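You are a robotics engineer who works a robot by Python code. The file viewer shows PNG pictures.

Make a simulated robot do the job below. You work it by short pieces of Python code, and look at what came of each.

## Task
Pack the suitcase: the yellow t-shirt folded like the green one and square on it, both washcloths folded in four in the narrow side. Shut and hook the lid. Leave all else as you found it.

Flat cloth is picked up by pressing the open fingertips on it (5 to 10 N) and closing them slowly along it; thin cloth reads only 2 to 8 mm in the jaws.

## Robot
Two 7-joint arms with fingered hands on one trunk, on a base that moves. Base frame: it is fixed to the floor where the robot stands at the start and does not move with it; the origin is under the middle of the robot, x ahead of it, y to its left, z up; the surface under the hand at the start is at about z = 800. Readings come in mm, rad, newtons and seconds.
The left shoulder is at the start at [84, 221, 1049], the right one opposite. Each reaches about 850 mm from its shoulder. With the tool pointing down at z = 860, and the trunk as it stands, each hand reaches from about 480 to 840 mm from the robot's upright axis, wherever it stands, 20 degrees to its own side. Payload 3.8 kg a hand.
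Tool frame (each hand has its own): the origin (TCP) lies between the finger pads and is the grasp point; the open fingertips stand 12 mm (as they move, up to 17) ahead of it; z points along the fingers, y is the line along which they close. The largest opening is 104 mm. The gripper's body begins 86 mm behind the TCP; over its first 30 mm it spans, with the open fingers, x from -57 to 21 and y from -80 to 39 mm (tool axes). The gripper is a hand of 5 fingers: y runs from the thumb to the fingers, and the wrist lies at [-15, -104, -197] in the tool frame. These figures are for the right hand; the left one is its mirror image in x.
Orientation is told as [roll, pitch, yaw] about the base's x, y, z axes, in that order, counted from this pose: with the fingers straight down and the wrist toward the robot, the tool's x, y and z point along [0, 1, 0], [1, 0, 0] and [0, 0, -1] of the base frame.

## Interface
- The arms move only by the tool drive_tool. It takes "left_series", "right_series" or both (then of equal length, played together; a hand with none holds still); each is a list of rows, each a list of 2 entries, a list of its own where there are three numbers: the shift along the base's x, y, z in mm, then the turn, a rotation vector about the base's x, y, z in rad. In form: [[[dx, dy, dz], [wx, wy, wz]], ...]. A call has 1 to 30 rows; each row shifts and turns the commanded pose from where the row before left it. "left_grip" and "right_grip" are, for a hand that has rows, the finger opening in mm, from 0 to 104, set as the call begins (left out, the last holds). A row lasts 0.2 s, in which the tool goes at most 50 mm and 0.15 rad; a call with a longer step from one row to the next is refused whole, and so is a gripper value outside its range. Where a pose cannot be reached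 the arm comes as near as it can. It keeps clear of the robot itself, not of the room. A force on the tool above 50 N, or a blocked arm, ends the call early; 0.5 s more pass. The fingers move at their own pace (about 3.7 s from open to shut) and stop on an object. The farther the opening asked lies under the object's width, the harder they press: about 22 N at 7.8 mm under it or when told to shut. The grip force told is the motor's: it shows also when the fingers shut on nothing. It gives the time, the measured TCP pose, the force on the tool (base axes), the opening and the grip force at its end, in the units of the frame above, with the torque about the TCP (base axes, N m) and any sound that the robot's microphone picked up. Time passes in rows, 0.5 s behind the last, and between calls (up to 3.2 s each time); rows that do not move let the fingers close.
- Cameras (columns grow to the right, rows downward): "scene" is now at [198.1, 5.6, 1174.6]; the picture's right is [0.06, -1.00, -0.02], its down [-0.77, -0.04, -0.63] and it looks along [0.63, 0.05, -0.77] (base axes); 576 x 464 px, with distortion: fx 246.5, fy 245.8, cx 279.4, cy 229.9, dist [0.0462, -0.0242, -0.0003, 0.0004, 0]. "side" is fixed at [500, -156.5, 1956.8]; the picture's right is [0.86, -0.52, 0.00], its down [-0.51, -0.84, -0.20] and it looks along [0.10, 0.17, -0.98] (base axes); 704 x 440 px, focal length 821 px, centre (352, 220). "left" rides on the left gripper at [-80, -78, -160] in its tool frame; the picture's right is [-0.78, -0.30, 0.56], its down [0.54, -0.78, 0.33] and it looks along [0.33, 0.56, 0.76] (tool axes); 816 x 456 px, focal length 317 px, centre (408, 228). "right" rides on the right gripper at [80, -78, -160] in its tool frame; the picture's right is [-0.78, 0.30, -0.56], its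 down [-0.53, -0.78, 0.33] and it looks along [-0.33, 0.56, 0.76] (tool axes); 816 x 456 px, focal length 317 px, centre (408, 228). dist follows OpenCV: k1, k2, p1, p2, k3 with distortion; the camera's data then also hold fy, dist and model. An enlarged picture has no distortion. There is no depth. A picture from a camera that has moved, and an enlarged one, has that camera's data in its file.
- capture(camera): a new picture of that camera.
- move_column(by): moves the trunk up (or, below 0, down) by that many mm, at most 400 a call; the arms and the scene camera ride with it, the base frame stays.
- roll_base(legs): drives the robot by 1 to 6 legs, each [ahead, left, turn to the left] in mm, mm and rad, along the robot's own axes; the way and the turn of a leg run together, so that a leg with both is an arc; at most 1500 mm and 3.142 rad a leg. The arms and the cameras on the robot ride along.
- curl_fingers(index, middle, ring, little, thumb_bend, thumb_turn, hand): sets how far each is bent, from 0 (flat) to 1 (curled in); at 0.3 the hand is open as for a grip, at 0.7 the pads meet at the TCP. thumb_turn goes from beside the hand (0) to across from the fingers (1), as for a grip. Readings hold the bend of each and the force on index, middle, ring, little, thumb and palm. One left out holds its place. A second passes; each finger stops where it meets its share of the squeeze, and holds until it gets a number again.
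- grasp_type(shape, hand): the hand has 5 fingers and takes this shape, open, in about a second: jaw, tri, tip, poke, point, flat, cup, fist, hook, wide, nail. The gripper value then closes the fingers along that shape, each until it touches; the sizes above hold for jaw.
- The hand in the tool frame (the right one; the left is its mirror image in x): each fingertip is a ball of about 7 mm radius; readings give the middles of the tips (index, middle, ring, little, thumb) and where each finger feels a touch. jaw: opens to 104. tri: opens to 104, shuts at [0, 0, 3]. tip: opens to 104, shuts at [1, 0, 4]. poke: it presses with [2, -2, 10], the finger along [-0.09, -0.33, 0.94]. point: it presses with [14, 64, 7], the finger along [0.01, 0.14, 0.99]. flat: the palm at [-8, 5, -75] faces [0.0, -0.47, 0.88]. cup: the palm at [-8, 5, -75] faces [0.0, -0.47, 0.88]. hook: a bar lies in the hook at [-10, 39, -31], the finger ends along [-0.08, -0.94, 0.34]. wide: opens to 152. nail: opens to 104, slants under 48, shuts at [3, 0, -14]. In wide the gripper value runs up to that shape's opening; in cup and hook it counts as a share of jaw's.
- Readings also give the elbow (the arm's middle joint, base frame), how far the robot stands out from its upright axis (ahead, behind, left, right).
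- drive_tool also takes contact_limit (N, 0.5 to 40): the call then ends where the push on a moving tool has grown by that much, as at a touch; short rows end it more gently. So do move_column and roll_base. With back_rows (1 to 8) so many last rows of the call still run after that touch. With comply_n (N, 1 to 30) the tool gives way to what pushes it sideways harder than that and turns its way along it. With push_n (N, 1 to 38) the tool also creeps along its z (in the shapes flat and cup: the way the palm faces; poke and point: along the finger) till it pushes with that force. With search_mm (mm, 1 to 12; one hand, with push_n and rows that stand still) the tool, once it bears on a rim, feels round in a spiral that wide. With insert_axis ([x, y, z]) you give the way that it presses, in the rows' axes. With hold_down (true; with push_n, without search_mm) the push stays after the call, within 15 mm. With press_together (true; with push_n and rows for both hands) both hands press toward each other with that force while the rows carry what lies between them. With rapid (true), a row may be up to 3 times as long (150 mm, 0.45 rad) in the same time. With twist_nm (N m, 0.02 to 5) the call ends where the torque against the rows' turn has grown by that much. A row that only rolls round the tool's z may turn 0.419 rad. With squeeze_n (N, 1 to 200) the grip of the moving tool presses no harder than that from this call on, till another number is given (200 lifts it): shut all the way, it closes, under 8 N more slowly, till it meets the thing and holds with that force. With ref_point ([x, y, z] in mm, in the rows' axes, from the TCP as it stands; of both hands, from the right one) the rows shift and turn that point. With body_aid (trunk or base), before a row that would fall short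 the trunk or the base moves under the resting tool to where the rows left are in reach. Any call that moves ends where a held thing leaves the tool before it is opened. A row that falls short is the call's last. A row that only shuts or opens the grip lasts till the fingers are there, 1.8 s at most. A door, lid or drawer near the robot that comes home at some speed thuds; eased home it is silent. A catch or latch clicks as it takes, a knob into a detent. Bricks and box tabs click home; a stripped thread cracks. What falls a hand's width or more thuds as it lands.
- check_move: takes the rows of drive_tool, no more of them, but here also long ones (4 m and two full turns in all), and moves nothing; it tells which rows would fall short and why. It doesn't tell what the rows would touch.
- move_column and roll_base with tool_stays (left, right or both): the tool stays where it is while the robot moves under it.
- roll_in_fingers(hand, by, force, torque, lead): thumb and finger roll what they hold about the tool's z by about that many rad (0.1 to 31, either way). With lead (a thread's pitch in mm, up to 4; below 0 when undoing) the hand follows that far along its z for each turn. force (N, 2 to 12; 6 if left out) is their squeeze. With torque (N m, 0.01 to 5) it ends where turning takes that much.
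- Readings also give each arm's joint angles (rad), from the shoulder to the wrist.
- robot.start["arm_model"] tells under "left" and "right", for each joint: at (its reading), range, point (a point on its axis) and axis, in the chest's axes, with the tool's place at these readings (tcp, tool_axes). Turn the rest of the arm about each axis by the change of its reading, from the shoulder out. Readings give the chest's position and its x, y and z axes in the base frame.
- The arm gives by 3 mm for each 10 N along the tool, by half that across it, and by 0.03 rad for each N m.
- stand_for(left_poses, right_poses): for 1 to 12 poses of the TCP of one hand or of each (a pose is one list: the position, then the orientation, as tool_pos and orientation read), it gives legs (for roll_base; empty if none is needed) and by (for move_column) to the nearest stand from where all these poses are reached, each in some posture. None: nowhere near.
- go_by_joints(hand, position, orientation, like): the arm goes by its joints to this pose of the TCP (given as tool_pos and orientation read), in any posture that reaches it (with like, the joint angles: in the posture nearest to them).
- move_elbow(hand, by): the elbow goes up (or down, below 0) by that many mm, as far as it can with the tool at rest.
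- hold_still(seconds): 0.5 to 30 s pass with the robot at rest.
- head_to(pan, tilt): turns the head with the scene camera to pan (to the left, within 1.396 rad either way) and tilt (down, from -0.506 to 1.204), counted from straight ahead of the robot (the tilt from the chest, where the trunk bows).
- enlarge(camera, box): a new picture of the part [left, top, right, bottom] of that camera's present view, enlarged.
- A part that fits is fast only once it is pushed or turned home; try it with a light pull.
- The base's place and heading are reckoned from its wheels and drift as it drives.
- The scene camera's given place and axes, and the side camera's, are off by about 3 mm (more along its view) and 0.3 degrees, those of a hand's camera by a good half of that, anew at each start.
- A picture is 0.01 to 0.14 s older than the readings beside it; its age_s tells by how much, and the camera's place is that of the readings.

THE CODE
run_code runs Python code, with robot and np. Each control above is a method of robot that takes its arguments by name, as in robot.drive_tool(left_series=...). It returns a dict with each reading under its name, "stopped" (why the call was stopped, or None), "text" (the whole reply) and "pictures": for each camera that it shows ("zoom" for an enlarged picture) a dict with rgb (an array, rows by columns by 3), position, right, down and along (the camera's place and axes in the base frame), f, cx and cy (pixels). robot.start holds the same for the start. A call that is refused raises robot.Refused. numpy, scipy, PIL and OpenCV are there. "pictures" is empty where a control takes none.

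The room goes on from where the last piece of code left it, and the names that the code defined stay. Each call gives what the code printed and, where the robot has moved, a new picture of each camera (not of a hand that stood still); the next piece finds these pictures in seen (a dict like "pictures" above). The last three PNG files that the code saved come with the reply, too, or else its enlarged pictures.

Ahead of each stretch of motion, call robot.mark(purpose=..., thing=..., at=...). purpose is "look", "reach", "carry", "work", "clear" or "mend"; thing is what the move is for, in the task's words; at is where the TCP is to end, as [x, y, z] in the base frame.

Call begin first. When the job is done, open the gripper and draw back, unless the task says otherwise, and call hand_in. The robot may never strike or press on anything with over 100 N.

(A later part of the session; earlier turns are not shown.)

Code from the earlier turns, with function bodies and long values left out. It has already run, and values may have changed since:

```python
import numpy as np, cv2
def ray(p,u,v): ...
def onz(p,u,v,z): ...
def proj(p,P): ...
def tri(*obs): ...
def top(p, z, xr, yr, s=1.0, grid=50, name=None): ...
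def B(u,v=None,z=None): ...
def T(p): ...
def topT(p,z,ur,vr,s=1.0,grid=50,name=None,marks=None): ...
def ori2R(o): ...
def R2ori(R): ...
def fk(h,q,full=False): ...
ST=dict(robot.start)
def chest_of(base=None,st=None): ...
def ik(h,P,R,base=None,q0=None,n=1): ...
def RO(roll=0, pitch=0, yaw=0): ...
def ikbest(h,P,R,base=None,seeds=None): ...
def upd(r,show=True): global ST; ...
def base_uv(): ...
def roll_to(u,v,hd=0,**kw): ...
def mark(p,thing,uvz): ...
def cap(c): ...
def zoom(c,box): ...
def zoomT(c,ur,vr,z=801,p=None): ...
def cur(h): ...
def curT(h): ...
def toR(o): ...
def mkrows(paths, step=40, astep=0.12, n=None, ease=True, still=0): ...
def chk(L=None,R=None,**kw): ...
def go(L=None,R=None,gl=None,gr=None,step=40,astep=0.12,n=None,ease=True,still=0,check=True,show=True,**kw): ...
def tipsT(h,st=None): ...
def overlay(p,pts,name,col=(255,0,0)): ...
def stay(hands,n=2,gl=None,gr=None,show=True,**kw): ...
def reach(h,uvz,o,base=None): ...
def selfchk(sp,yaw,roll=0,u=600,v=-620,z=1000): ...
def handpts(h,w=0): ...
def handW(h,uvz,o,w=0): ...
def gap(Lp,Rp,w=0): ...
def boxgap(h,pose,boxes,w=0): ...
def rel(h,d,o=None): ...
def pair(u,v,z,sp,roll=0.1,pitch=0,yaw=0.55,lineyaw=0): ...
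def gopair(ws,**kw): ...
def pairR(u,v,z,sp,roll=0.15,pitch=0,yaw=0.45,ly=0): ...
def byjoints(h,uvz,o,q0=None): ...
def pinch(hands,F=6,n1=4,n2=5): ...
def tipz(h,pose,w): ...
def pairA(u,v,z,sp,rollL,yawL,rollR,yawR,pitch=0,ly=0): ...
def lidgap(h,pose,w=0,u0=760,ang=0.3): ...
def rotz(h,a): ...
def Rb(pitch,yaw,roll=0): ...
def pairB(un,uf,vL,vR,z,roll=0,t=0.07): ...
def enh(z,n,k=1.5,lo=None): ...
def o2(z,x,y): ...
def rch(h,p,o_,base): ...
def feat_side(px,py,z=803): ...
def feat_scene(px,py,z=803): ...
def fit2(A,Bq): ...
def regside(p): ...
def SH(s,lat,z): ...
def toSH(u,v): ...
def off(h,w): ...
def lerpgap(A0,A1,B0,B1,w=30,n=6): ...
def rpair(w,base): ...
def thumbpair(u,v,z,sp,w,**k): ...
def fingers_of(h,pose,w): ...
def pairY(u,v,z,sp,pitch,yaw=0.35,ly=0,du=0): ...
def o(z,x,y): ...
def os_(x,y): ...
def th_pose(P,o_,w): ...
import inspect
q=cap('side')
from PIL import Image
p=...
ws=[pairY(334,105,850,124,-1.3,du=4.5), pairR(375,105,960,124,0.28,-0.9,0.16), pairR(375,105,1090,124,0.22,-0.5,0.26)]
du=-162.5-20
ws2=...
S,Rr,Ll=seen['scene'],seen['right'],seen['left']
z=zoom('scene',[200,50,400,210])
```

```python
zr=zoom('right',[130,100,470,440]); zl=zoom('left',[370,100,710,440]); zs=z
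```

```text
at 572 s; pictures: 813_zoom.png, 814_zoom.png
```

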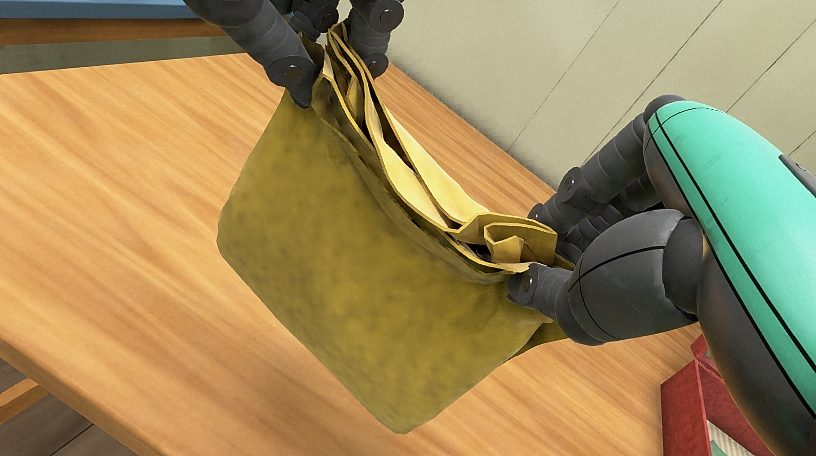

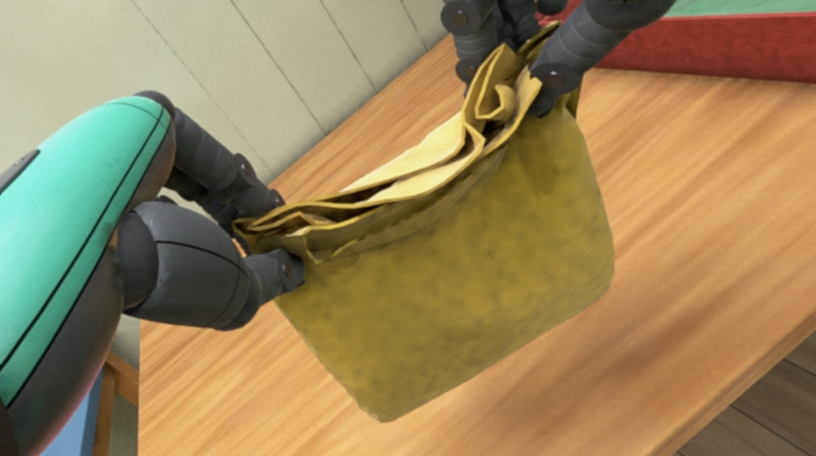

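```python
def onu(p,x,y,u):
    o,d=ray(p,x,y); o=T(o); d=T(d); return (o+d*(u-o[0])/d[0]).round(1)
for u in (365,375,385):
    print(u)
    print(' scene',onu(zs,135,387,u),onu(zs,360,418,u),'| sides',onu(zs,112,350,u),onu(zs,378,390,u),onu(zs,100,180,u),onu(zs,432,200,u),onu(zs,468,160,u))
    print(' right',onu(zr,226,262,u),onu(zr,392,431,u),'| sides',onu(zr,222,210,u),onu(zr,430,421,u))
    print(' left ',onu(zl,395,420,u),onu(zl,606,293,u),'| sides',onu(zl,360,405,u),onu(zl,613,250,u))
print(T(tri((zs,124,380),(zr,218,243),(zl,383,421))[0]),T(tri((zs,369,415),(zr,403,434),(zl,612,282))[0]))
print('collar L',T(tri((zs,150,118),(zr,329,66),(zl,305,237))[0]),tri((zs,150,118),(zr,329,66),(zl,305,237))[1])
print('thumb L',T(tri((zs,127,172),(zr,303,106),(zl,303,283))[0]),'thumb R',T(tri((zs,395,193),(zr,511,298),(zl,541,115))[0]))
print(tipsT('left'),tipsT('right'))
```

```text
365
 scene [365.  185.4 946.7] [365.   44.1 927. ] | sides [365.  196.2 973.6] [365.   35.9 949.3] [ 365.   188.6 1072.8] [ 365.    25.9 1065.1] [ 365.    12.9 1084. ]
 right [365.  166.9 968.4] [365.   39.4 943.2] | sides [365.  179.7 997.7] [365.   27.9 969.7]
 left  [365.  179.5 966.2] [365.   43.9 939.7] | sides [365.  187.2 992. ] [365.   30.6 964.2]
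375
 scene [375.  187.7 938.9] [375.   42.4 918.7] | sides [375.  198.8 966.6] [375.   34.  941.6] [ 375.   191.1 1068.6] [ 375.    23.7 1060.7] [ 375.    10.4 1080.1]
 right [375.  173.6 953.7] [375.   37.8 926.9] | sides [375.  187.3 984.9] [375.   25.5 955.1]
 left  [375.  181.7 951.6] [375.   37.4 923.3] | sides [375.  190.  979.1] [375.   23.2 949.5]
385
 scene [385.  190.1 931.2] [385.   40.8 910.4] | sides [385.  201.5 959.7] [385.   32.2 933.9] [ 385.   193.5 1064.4] [ 385.    21.6 1056.3] [ 385.     7.9 1076.3]
 right [385.  180.4 939. ] [385.   36.2 910.5] | sides [385.  194.9 972.1] [385.   23.1 940.5]
 left  [385. 184. 937.] [385.   30.8 907. ] | sides [385.  192.7 966.2] [385.   15.8 934.8]
[393.55265287 195.74639056 932.        ] [379.25153248  31.94957143 920.8       ]
collar L [ 352.24136658  154.91481424 1105.4       ] [4.0, 4.5, 5.0]
thumb L [ 372.25691884  170.87187123 1072.1       ] thumb R [ 358.13181179   42.96807398 1071.6       ]
[[ 383.5  159.  1089. ]
 [ 389.4  174.4 1088.7]
 [ 383.1  193.6 1087.7]
 [ 385.7  210.3 1098.6]
 [ 369.5  169.1 1081.6]] [[3.7920e+02 5.0800e+01 1.0889e+03]
 [3.8330e+02 3.2600e+01 1.0843e+03]
 [3.8460e+02 1.7500e+01 1.0870e+03]
 [3.8530e+02 4.0000e-01 1.0984e+03]
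 [3.6540e+02 4.0200e+01 1.0787e+03]]
at 572 s; pictures: none, as the robot has not moved
```

```python
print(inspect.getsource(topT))
topT(p,820,(270,560),(-50,250),2.5,grid=20,name='t1.png')
topT(regside(q),815,(270,560),(-50,250),2.5,grid=20,name='t2.png')
```

```text
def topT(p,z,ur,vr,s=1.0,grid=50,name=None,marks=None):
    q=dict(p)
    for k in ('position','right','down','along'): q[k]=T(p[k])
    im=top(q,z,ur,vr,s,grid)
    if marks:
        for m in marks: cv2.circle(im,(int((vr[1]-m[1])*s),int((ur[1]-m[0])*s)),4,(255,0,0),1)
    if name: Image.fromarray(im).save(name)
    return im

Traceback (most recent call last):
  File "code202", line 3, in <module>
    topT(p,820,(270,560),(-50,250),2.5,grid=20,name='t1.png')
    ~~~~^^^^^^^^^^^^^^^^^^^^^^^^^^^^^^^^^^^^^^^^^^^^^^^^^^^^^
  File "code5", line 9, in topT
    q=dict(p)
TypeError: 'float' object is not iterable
at 572 s; pictures: none, as the robot has not moved
```

```python
p0=dict(S); p0['rgb']=np.array(Image.open('a_scene.png'))
topT(p0,820,(270,560),(-50,250),2.5,grid=20,name='t1.png')
topT(regside(q),815,(270,560),(-50,250),2.5,grid=20,name='t2.png')
```

```text
at 572 s; pictures: t1.png, t2.png
```

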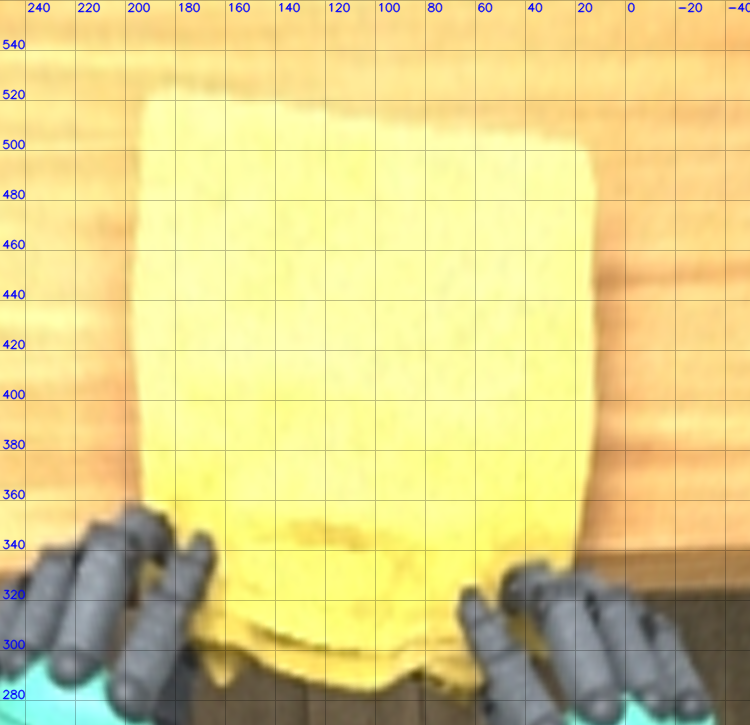

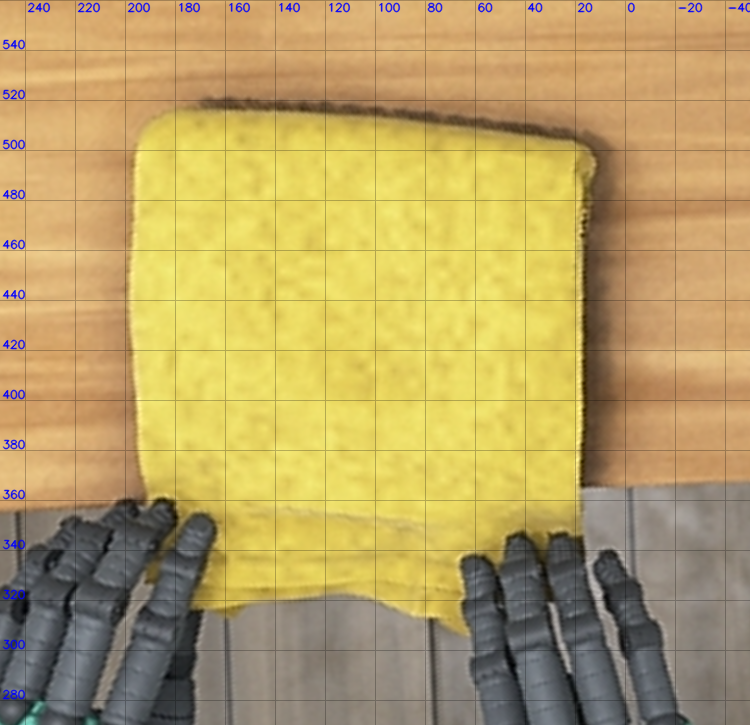

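```python
zz=zoom('side',[30,110,230,290]); zs2=regside(zz)
```

```text
at 572 s; pictures: 815_zoom.png
```

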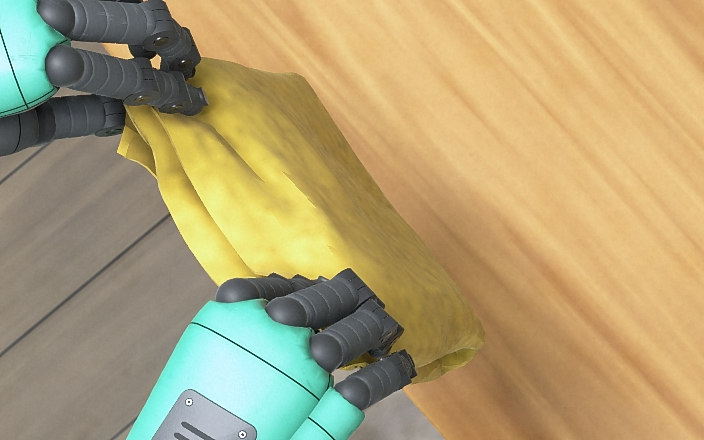

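```python
for obs in (((zs2,300,74),(zs,124,380),(zr,218,243),(zl,383,421)),((zs2,483,338),(zs,369,415),(zr,403,434),(zl,612,282))):
    P,e=tri(*obs); print(T(P),e)
for zt in (915,935):
    print(T(onz(zs2,300,74,zt)),T(onz(zs2,483,338,zt)))
```

```text
[425.32450877 210.90386967 900.1       ] [14.7, 5.7, 7.0, 15.1]
[405.22055573  29.88563558 895.2       ] [20.8, 1.8, 7.4, 16.1]
[433.49006238 218.15640929 915.        ] [420.61645302  40.06990768 915.        ]
[433.97155355 209.6702225  935.        ] [421.34508586  35.00254411 935.        ]
at 572 s; pictures: none, as the robot has not moved
```

```python
zg=zoom('scene',[405,110,576,230])
topT(zg,820,(420,800),(-620,-240),2,grid=20,name='t1.png')
topT(regside(cap('side')),820,(420,800),(-620,-240),2,grid=20,name='t2.png')
```

```text
at 572 s; pictures: t1.png, t2.png
```

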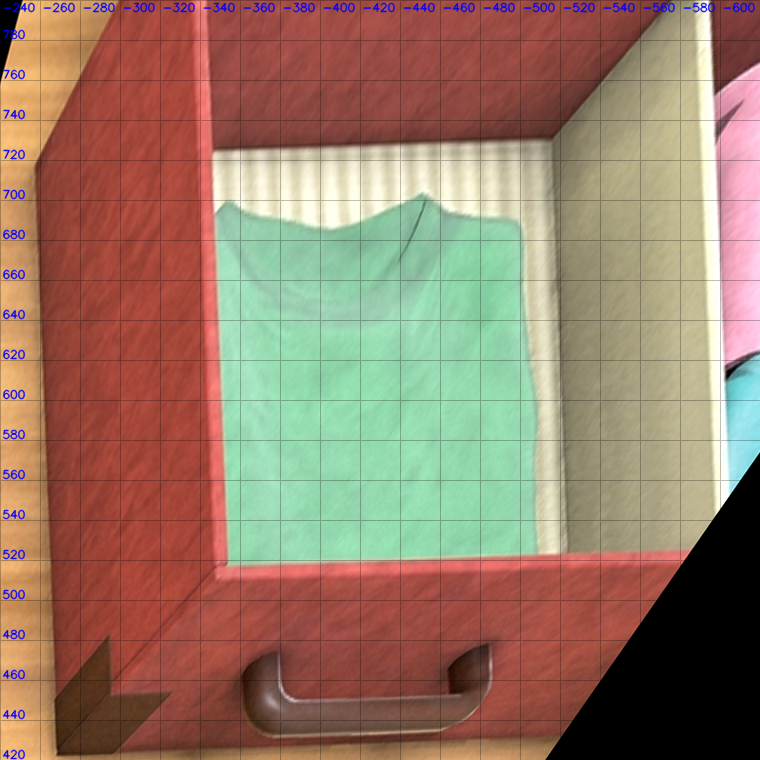

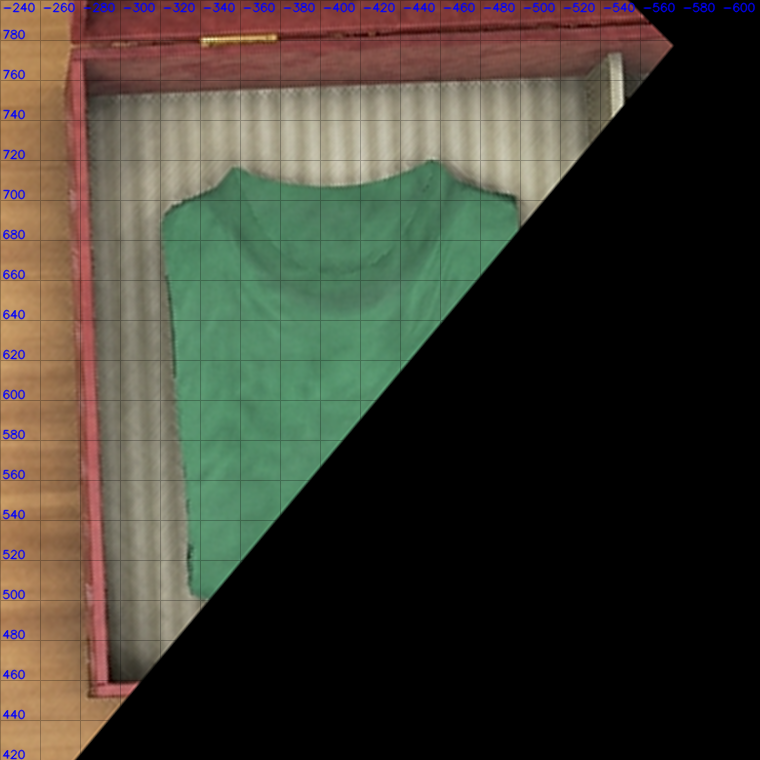

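```python
mark('carry','yellow t-shirt',(557,-422,1090))
r=roll_to(20,-438,0.02)
cap('scene');
```

```text
t=575.8 stop=None
  l uvz=[ 553.1 -356.4 1088.8] ori=[-0.07 -0.54 -0.27] F=[-0.1 -0.5 -0.6] w=0.0 ff=21.9
  r uvz=[ 556.1 -480.2 1089.1] ori=[ 0.08 -0.53  0.32] F=[-0.2  1.6  0.5] w=0.0 ff=21.4
base (array([  14. , -440.9]), 0.025)
at 576 s; pictures: scene, right, left, side
```

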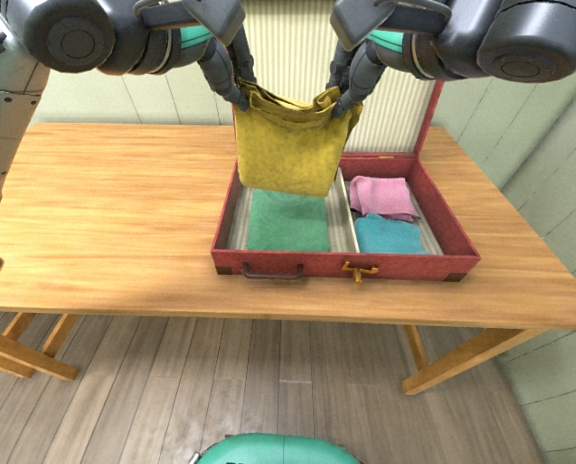

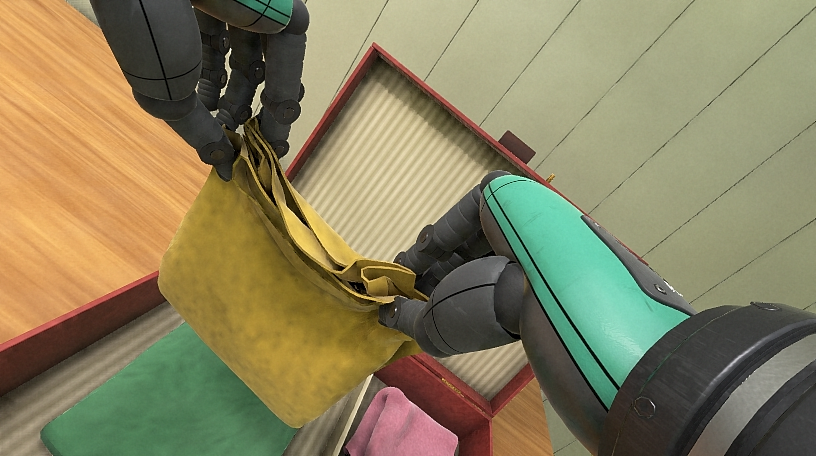

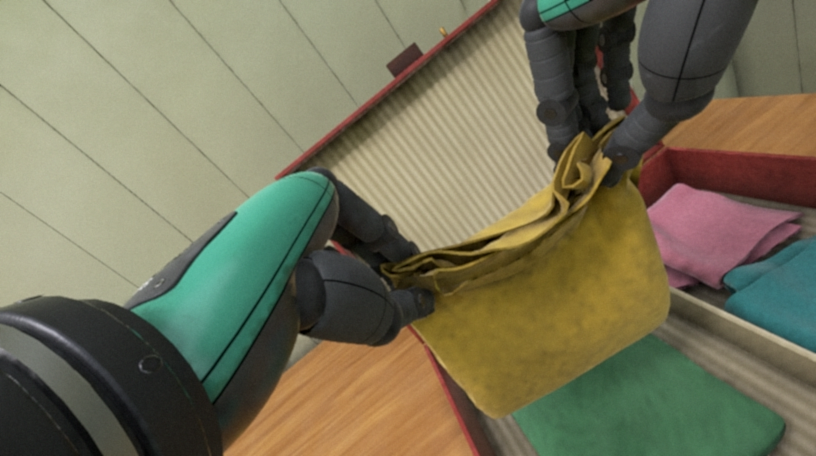

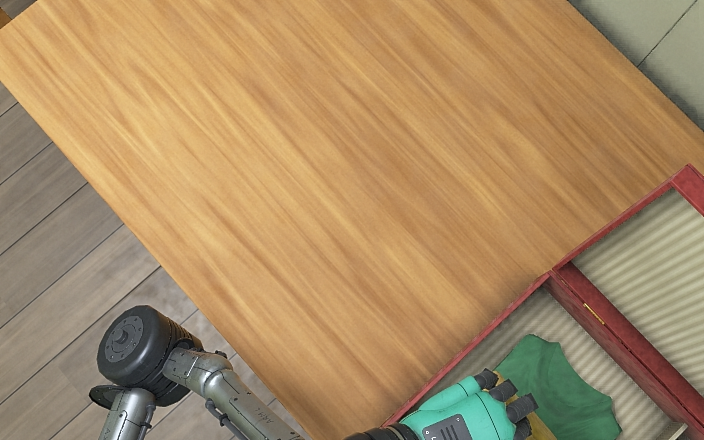

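```python
C2=dict(seen)
zg=zoom('scene',[200,140,490,300])
topT(zg,820,(420,800),(-620,-240),2,grid=20,name='t1.png')
topT(C2['right'],820,(420,800),(-620,-240),2,grid=20,name='t2.png')
topT(C2['left'],820,(420,800),(-620,-240),2,grid=20,name='t3.png')
```

```text
at 576 s; pictures: t1.png, t2.png, t3.png
```

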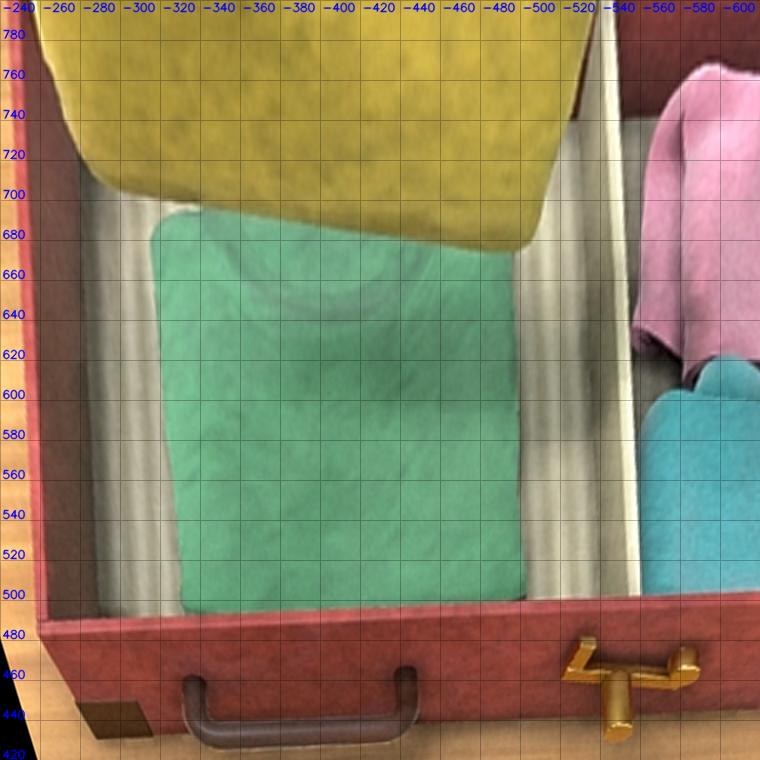

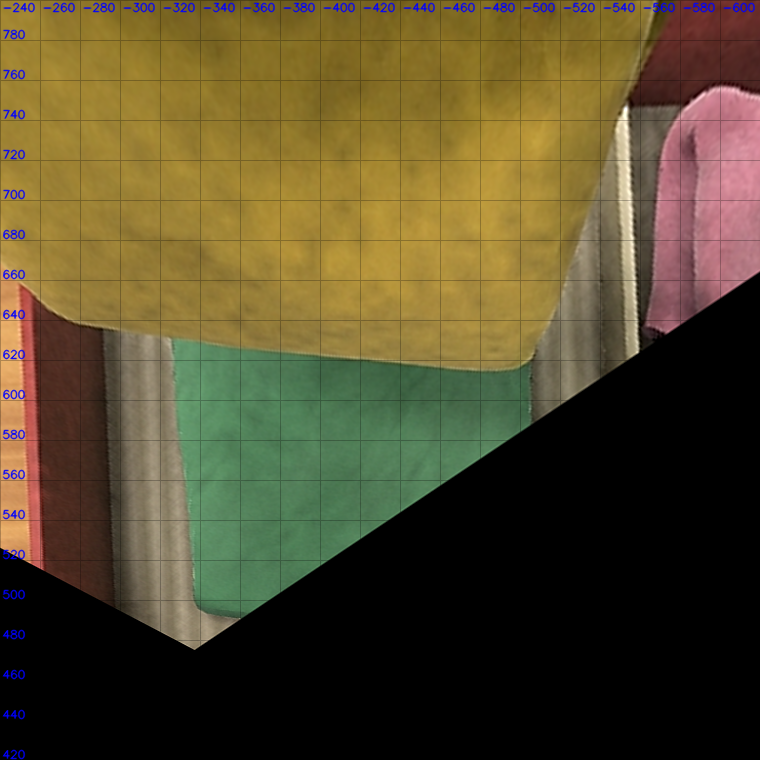

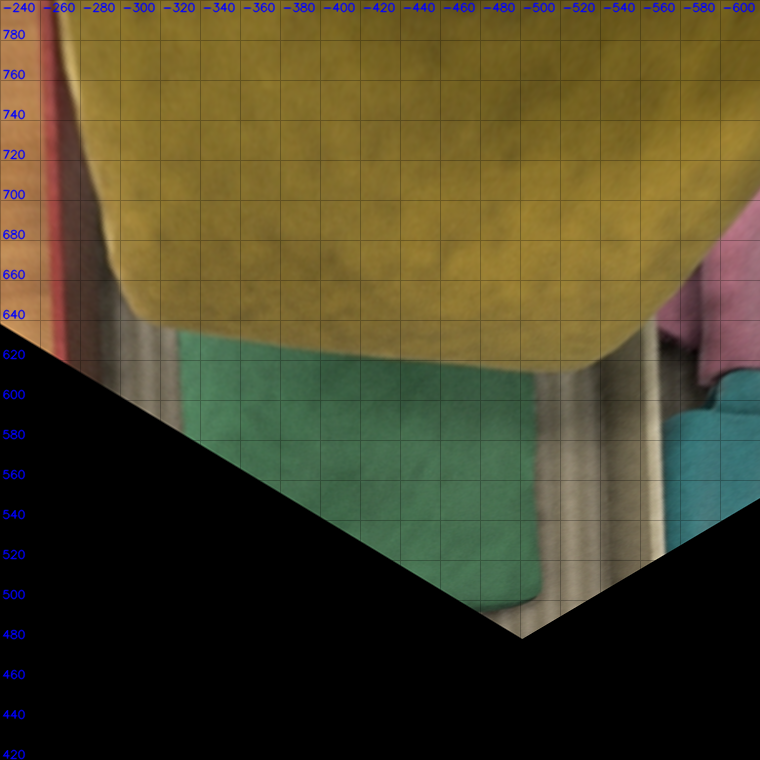

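```python
def ymask(rgb):
    h=cv2.cvtColor(rgb,cv2.COLOR_RGB2HSV); return (h[...,0]>=20)&(h[...,0]<=34)&(h[...,1]>120)&(h[...,2]>50)
def edge_plane(pic,a,b):
    o,d1=ray(pic,*a); _,d2=ray(pic,*b); n=np.cross(d1,d2); n/=np.linalg.norm(n); return T(o),T(n)
def edge_at(planes,v):
    A=np.array([[n[0],n[2]] for o,n in planes]); b=np.array([n@o-n[1]*v for o,n in planes]); s=np.linalg.lstsq(A,b,rcond=None)[0]; return s.round(1)
zs=zoom('scene',[200,50,400,210]); zr=zoom('right',[130,100,470,440]); zl=zoom('left',[370,100,710,440])
for k in (zs,zr,zl): print(T(k['position']))
```

```text
[ 189.85282287 -432.23127565 1220.9       ]
[ 392.38641547 -465.56585029 1192.7       ]
[ 388.8535051  -384.19037152 1190.8       ]
at 576 s; pictures: 822_zoom.png, 823_zoom.png, 824_zoom.png
```

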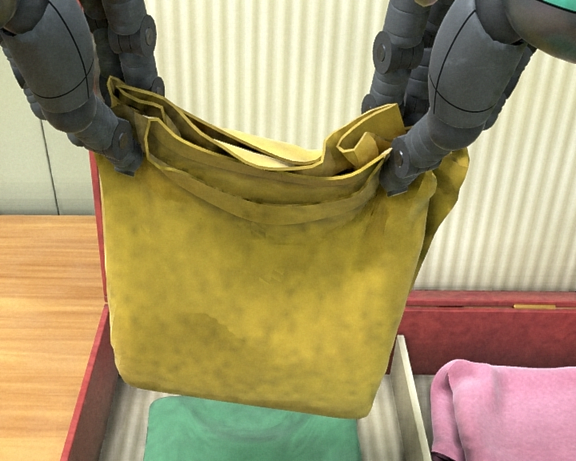

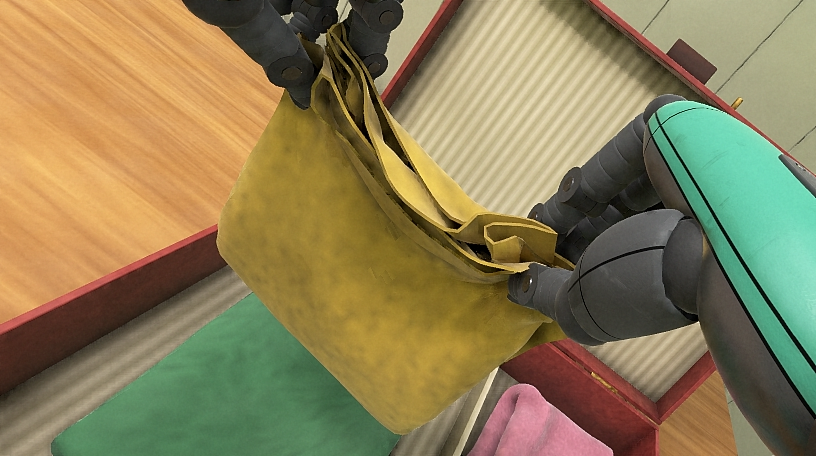

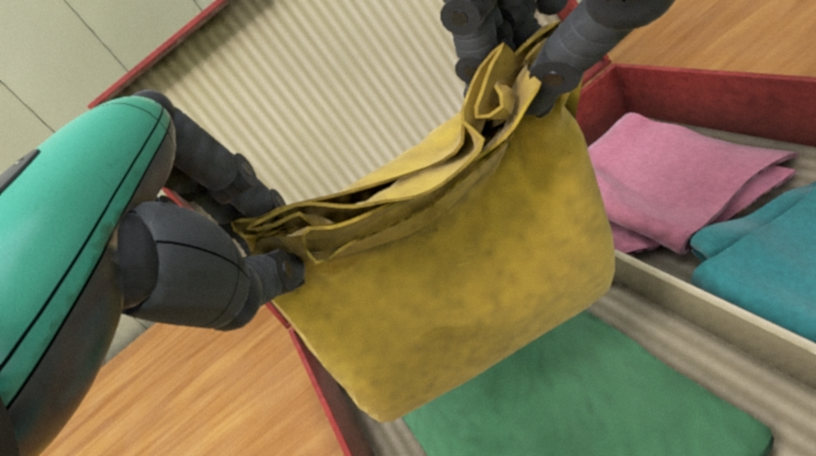

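```python
pl=[edge_plane(zs,(150,392),(345,418)),edge_plane(zr,(250,293),(385,426)),edge_plane(zl,(405,415),(590,309))]
for v in (-345,-415,-480):
    print(v,edge_at(pl,v),edge_at(pl[:2],v),edge_at([pl[0],pl[2]],v))
print(onu(zs,112,350,570),onu(zs,378,390,562),onu(zs,100,180,550),onu(zs,432,200,545),onu(zs,468,160,565))
print('thumbs',T(tri((zs,127,172),(zr,303,106),(zl,303,283))[0]),T(tri((zs,395,193),(zr,511,298),(zl,541,115))[0]))
```

```text
-345 [571.6 919.9] [570.7 920.6] [572.7 918.9]
-415 [567.2 915.2] [568.9 913.9] [564.9 917.2]
-480 [563.2 910.9] [567.3 907.8] [557.7 915.6]
[ 570.  -321.4  954. ] [ 562.  -492.4  936.8] [ 550.  -335.  1069.5] [ 545.  -499.6 1065.5] [ 565.  -517.  1076.7]
thumbs [ 550.0567166  -354.64490483 1071.8       ] [ 538.7996433  -482.98959034 1071.3       ]
at 576 s; pictures: none, as the robot has not moved
```

```python
def pairZ(u,v,z,sp,pitch,ly,dz=0,roll=0.22,yaw=0.26):
    (a,Ra),(b,Rb)=pairR(u,v,z,sp,roll,pitch,yaw,ly)
    return (((a[0],a[1],a[2]-dz/2),Ra),((b[0],b[1],b[2]+dz/2),Rb))
ws=[pairZ(505,-418,1050,126,-0.45,0.08,5),pairZ(480,-418,1001,127,-0.38,0.11,8)]
lay=[pairZ(545,-414,952,127,-0.15,0.10,6),pairZ(615,-409,897,127,0.1,0.08,3),pairZ(672,-405,850,127,0.25,0.07,0)]
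chk(L=[w[0] for w in ws+lay],R=[w[1] for w in ws+lay],step=30)
mark('carry','yellow t-shirt',(672,-405,850))
r=gopair(ws,step=16,astep=0.06,still=2)
print(T(ST['left_elbow']),T(ST['right_elbow']))
```

```text
rows 14 left hand would fall short: row 5 (row 5: joint 4 at its end (1 is at the shoulder); short by 18.0 mm and 0.017 rad; another posture of the arm reaches the last pose; with body_aid the robot looks for a place from which the rows are in reach)
Traceback (most recent call last):
  File "code211", line 9, in <module>
    r=gopair(ws,step=16,astep=0.06,still=2)
  File "code48", line 5, in gopair
    def gopair(ws,**kw): return go(L=[w[0] for w in ws],R=[w[1] for w in ws],**kw)
                                ~~^^^^^^^^^^^^^^^^^^^^^^^^^^^^^^^^^^^^^^^^^^^^^^^^
  File "code12", line 39, in go
    if 'every row is in reach' not in t: raise RuntimeError(t)
                                         ^^^^^^^^^^^^^^^^^^^^^
RuntimeError: left hand would fall short: row 8 (row 8: joint 4 at its end (1 is at the shoulder); short by 9.0 mm and 0.0 rad; the last pose is in reach with the trunk moved by 50.0 mm; with body_aid the robot looks for a place from which the rows are in reach)
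left fingertips at the last pose, as now bent (base frame): [[541.0, -267.0, 996.0], [541.0, -251.0, 995.0], [531.0, -234.0, 994.0], [529.0, -218.0, 1004.0], [524.0, -262.0, 990.0]]
right fingertips at the last pose, as now bent (base frame): [[569.0, -375.0, 1004.0], [579.0, -392.0, 1000.0], [584.0, -405.0, 1002.0], [591.0, -421.0, 1012.0], [558.0, -389.0, 996.0]]
at 576 s; pictures: scene, side
```

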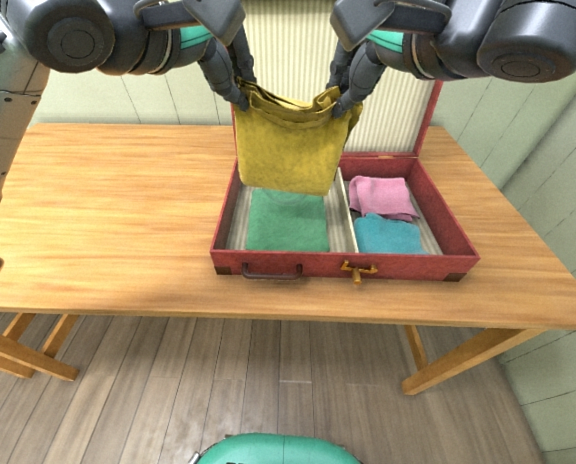

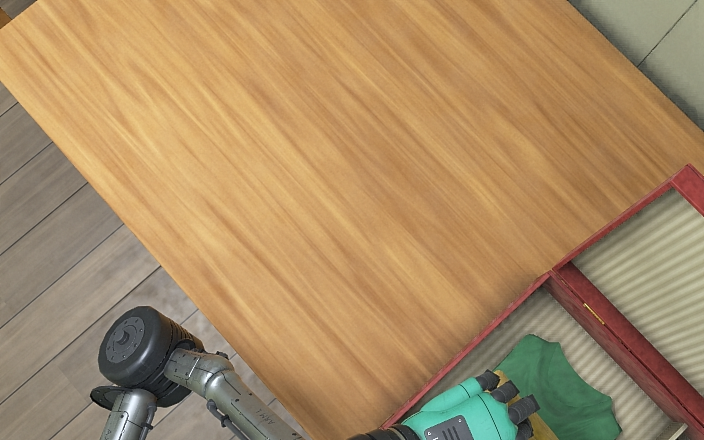

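```python
def pairZ(u,v,z,sp,pitch,ly,dz=0,roll=0.22,yaw=0.26,lo=None):
    (a,_),(b,_)=pairR(u,v,z,sp,roll,pitch,yaw,ly); (_,Ra),(_,Rb)=pairR(u,v,z,sp,roll,pitch,yaw,ly if lo is None else lo)
    return (((a[0],a[1],a[2]-dz/2),Ra),((b[0],b[1],b[2]+dz/2),Rb))
for pt,uu in ((-0.25,484),(-0.15,487),(-0.05,490)):
    ws=[pairZ(515,-418,1050,126,(pt-0.5)/2,0.08,5,lo=0.05),pairZ(uu,-418,1001,127,pt,0.11,8,lo=0.06)]
    lay=[pairZ(548,-414,952,127,0.0,0.10,6,lo=0.06),pairZ(615,-409,897,127,0.12,0.08,3,lo=0.06),pairZ(672,-405,850,127,0.25,0.07,0,lo=0.06)]
    print(pt,gap(*ws[1])); chk(L=[w[0] for w in ws+lay],R=[w[1] for w in ws+lay],step=20)
```

```text
-0.25 34.9
rows 20 every row is in reach
-0.15 34.9
rows 19 every row is in reach
-0.05 34.9
rows 19 every row is in reach
at 576 s; pictures: scene, side
```

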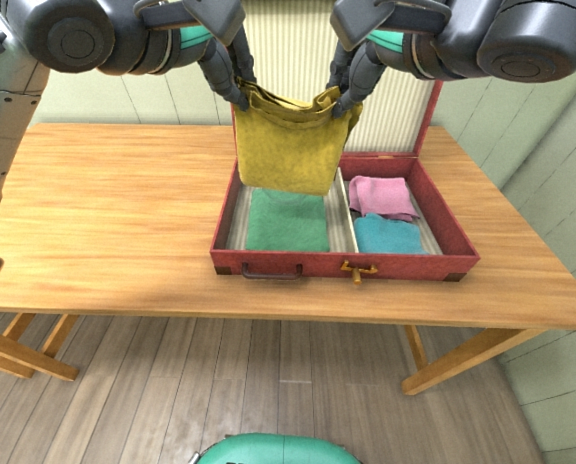

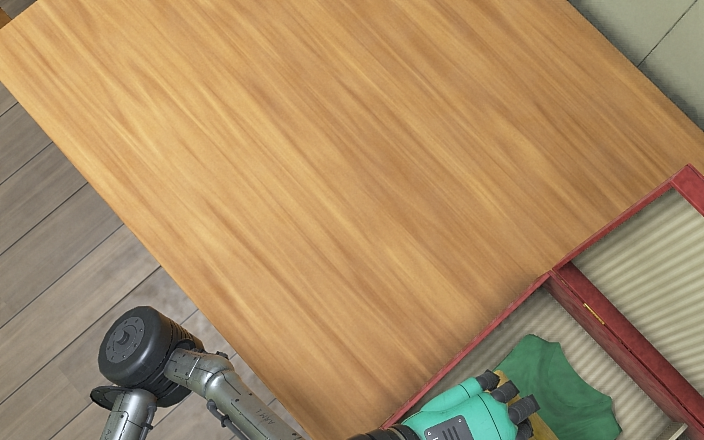

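```python
zs=zoom('scene',[200,50,400,210]); zr=zoom('right',[130,100,470,440]); zl=zoom('left',[370,100,710,440])
```

```text
at 576 s; pictures: 832_zoom.png, 833_zoom.png, 834_zoom.png
```

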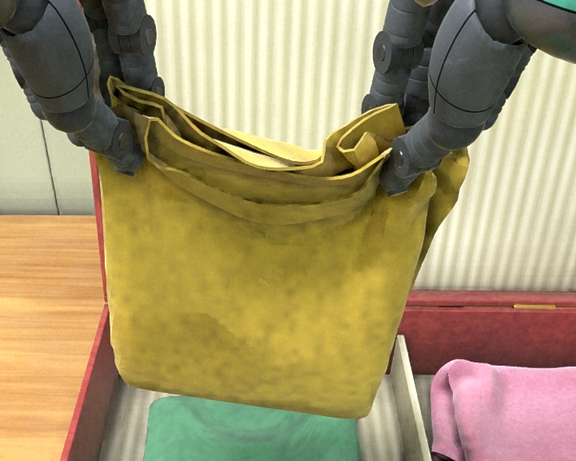

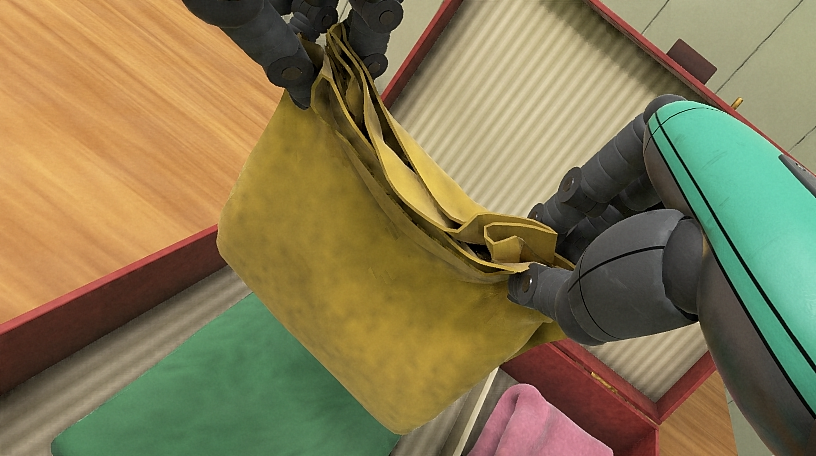

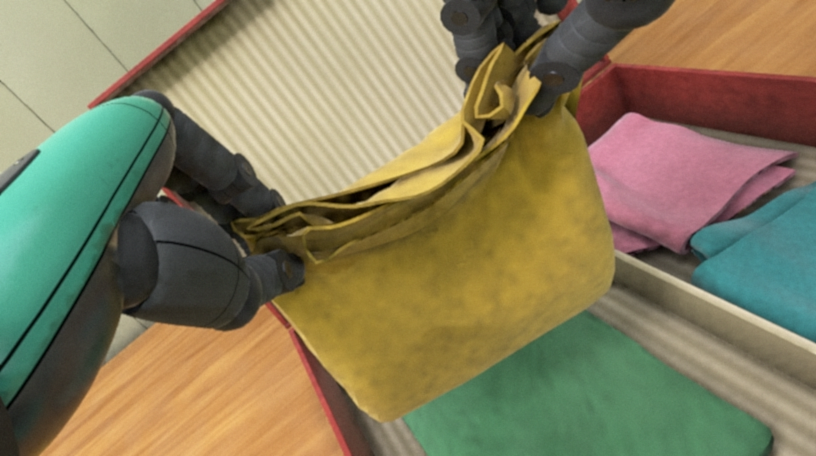

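```python
pt=-0.2
ws=[pairZ(515,-418,1050,126,(pt-0.5)/2,0.08,5,lo=0.05),pairZ(485,-418,1002,127,pt,0.11,8,lo=0.06)]
mark('carry','yellow t-shirt',(672,-405,850))
r=gopair(ws,step=16,astep=0.06)
print(T(ST['left_elbow']),T(ST['right_elbow']))
```

```text
t=578.4 stop=None
  l uvz=[ 478.5 -356.6  997.6] ori=[-0.16 -0.25 -0.2 ] F=[-0.3 -1.2 -0.6] w=0.0 ff=21.5
  r uvz=[ 491.6 -482.6 1005.5] ori=[ 0.16 -0.25  0.32] F=[-0.2  1.6  0. ] w=0.0 ff=22.1
  | left joints allow a turn about the tool's z of: [4.014, -2.443]
  | right joints allow a turn about the tool's z of: [1.92, -3.84]
[263.16877442 -34.52819388 956.        ] [ 276.34149196 -884.69870002 1104.        ]
at 578 s; pictures: scene, right, left, side
```

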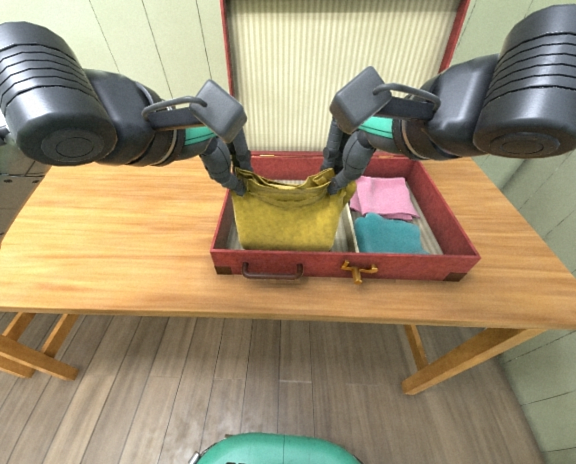

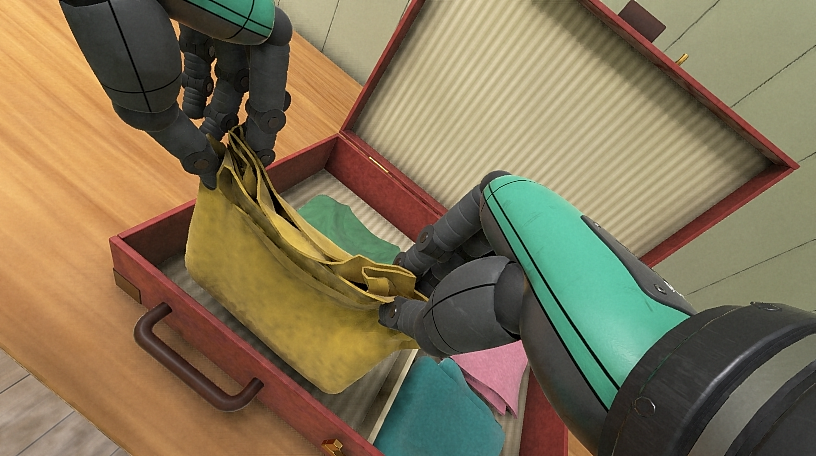

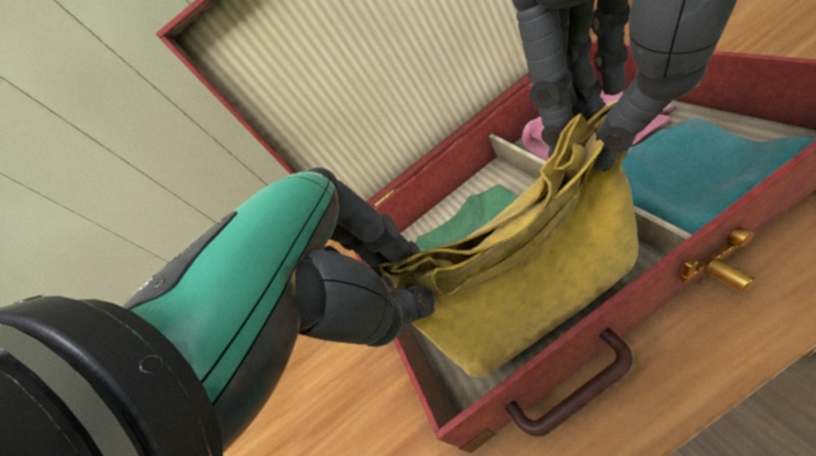

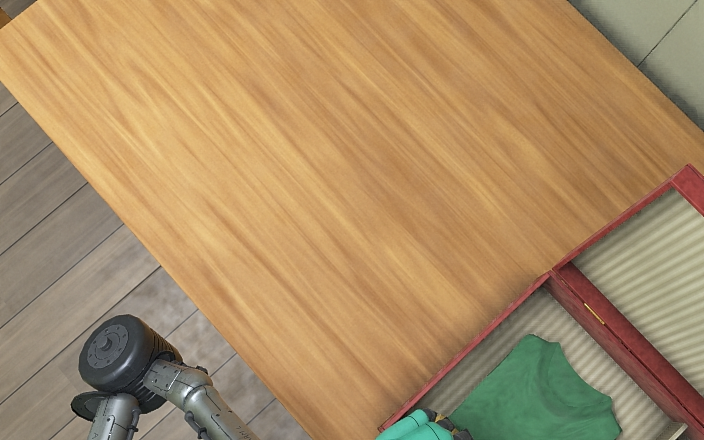

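```python
zs=zoom('scene',[200,150,400,300]); zr=zoom('right',[130,130,450,430]); zl=zoom('left',[390,130,710,430])
a=topT(zs,832,(420,580),(-560,-280),2.5,grid=20); b=topT(zr,832,(420,580),(-560,-280),2.5,grid=20); c=topT(zl,832,(420,580),(-560,-280),2.5,grid=20)
Image.fromarray(np.vstack([a,b,c])).save('t1.png')
```

```text
at 579 s; pictures: t1.png
```

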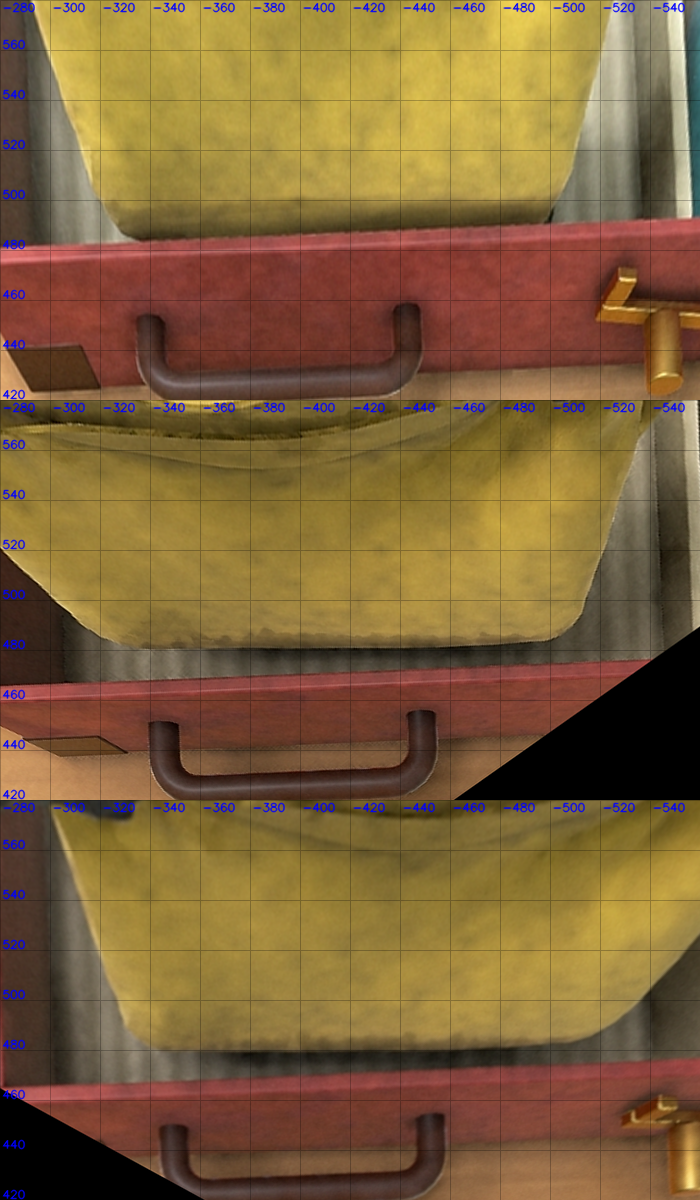

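```python
ws=[pairZ(503,-419,995,127,-0.16,0.10,8,lo=0.06),pairZ(552,-416,956,127,0.0,0.10,6,lo=0.06),pairZ(600,-412,914,127,0.10,0.09,4,lo=0.06)]
r=gopair(ws,step=16,astep=0.06)
print(T(ST['left_elbow']),T(ST['right_elbow']))
zs=zoom('scene',[200,130,400,300]); Rr=cap('right'); Ll=cap('left')
a=topT(zs,832,(420,620),(-560,-280),2,grid=20); b=topT(Rr,832,(420,620),(-560,-280),2,grid=20); c=topT(Ll,832,(420,620),(-560,-280),2,grid=20)
Image.fromarray(np.vstack([a,b,c])).save('t1.png')
```

```text
t=582.1 stop=None
  l uvz=[ 594.  -348.1  912.1] ori=[-0.24  0.03 -0.2 ] F=[-0.1 -1.2 -0.1] w=0.0 ff=21.9
  r uvz=[ 606.1 -474.9  916.4] ori=[0.24 0.04 0.32] F=[-0.6  1.1  0.2] w=0.0 ff=21.8
  | left joints allow a turn about the tool's z of: [2.094, -2.443]
  | right joints allow a turn about the tool's z of: [2.269, -1.92]
[292.73264095 -76.76073815 948.        ] [ 331.77301023 -823.02896042 1075.9       ]
at 582 s; pictures: scene, right, left, side, t1.png
```

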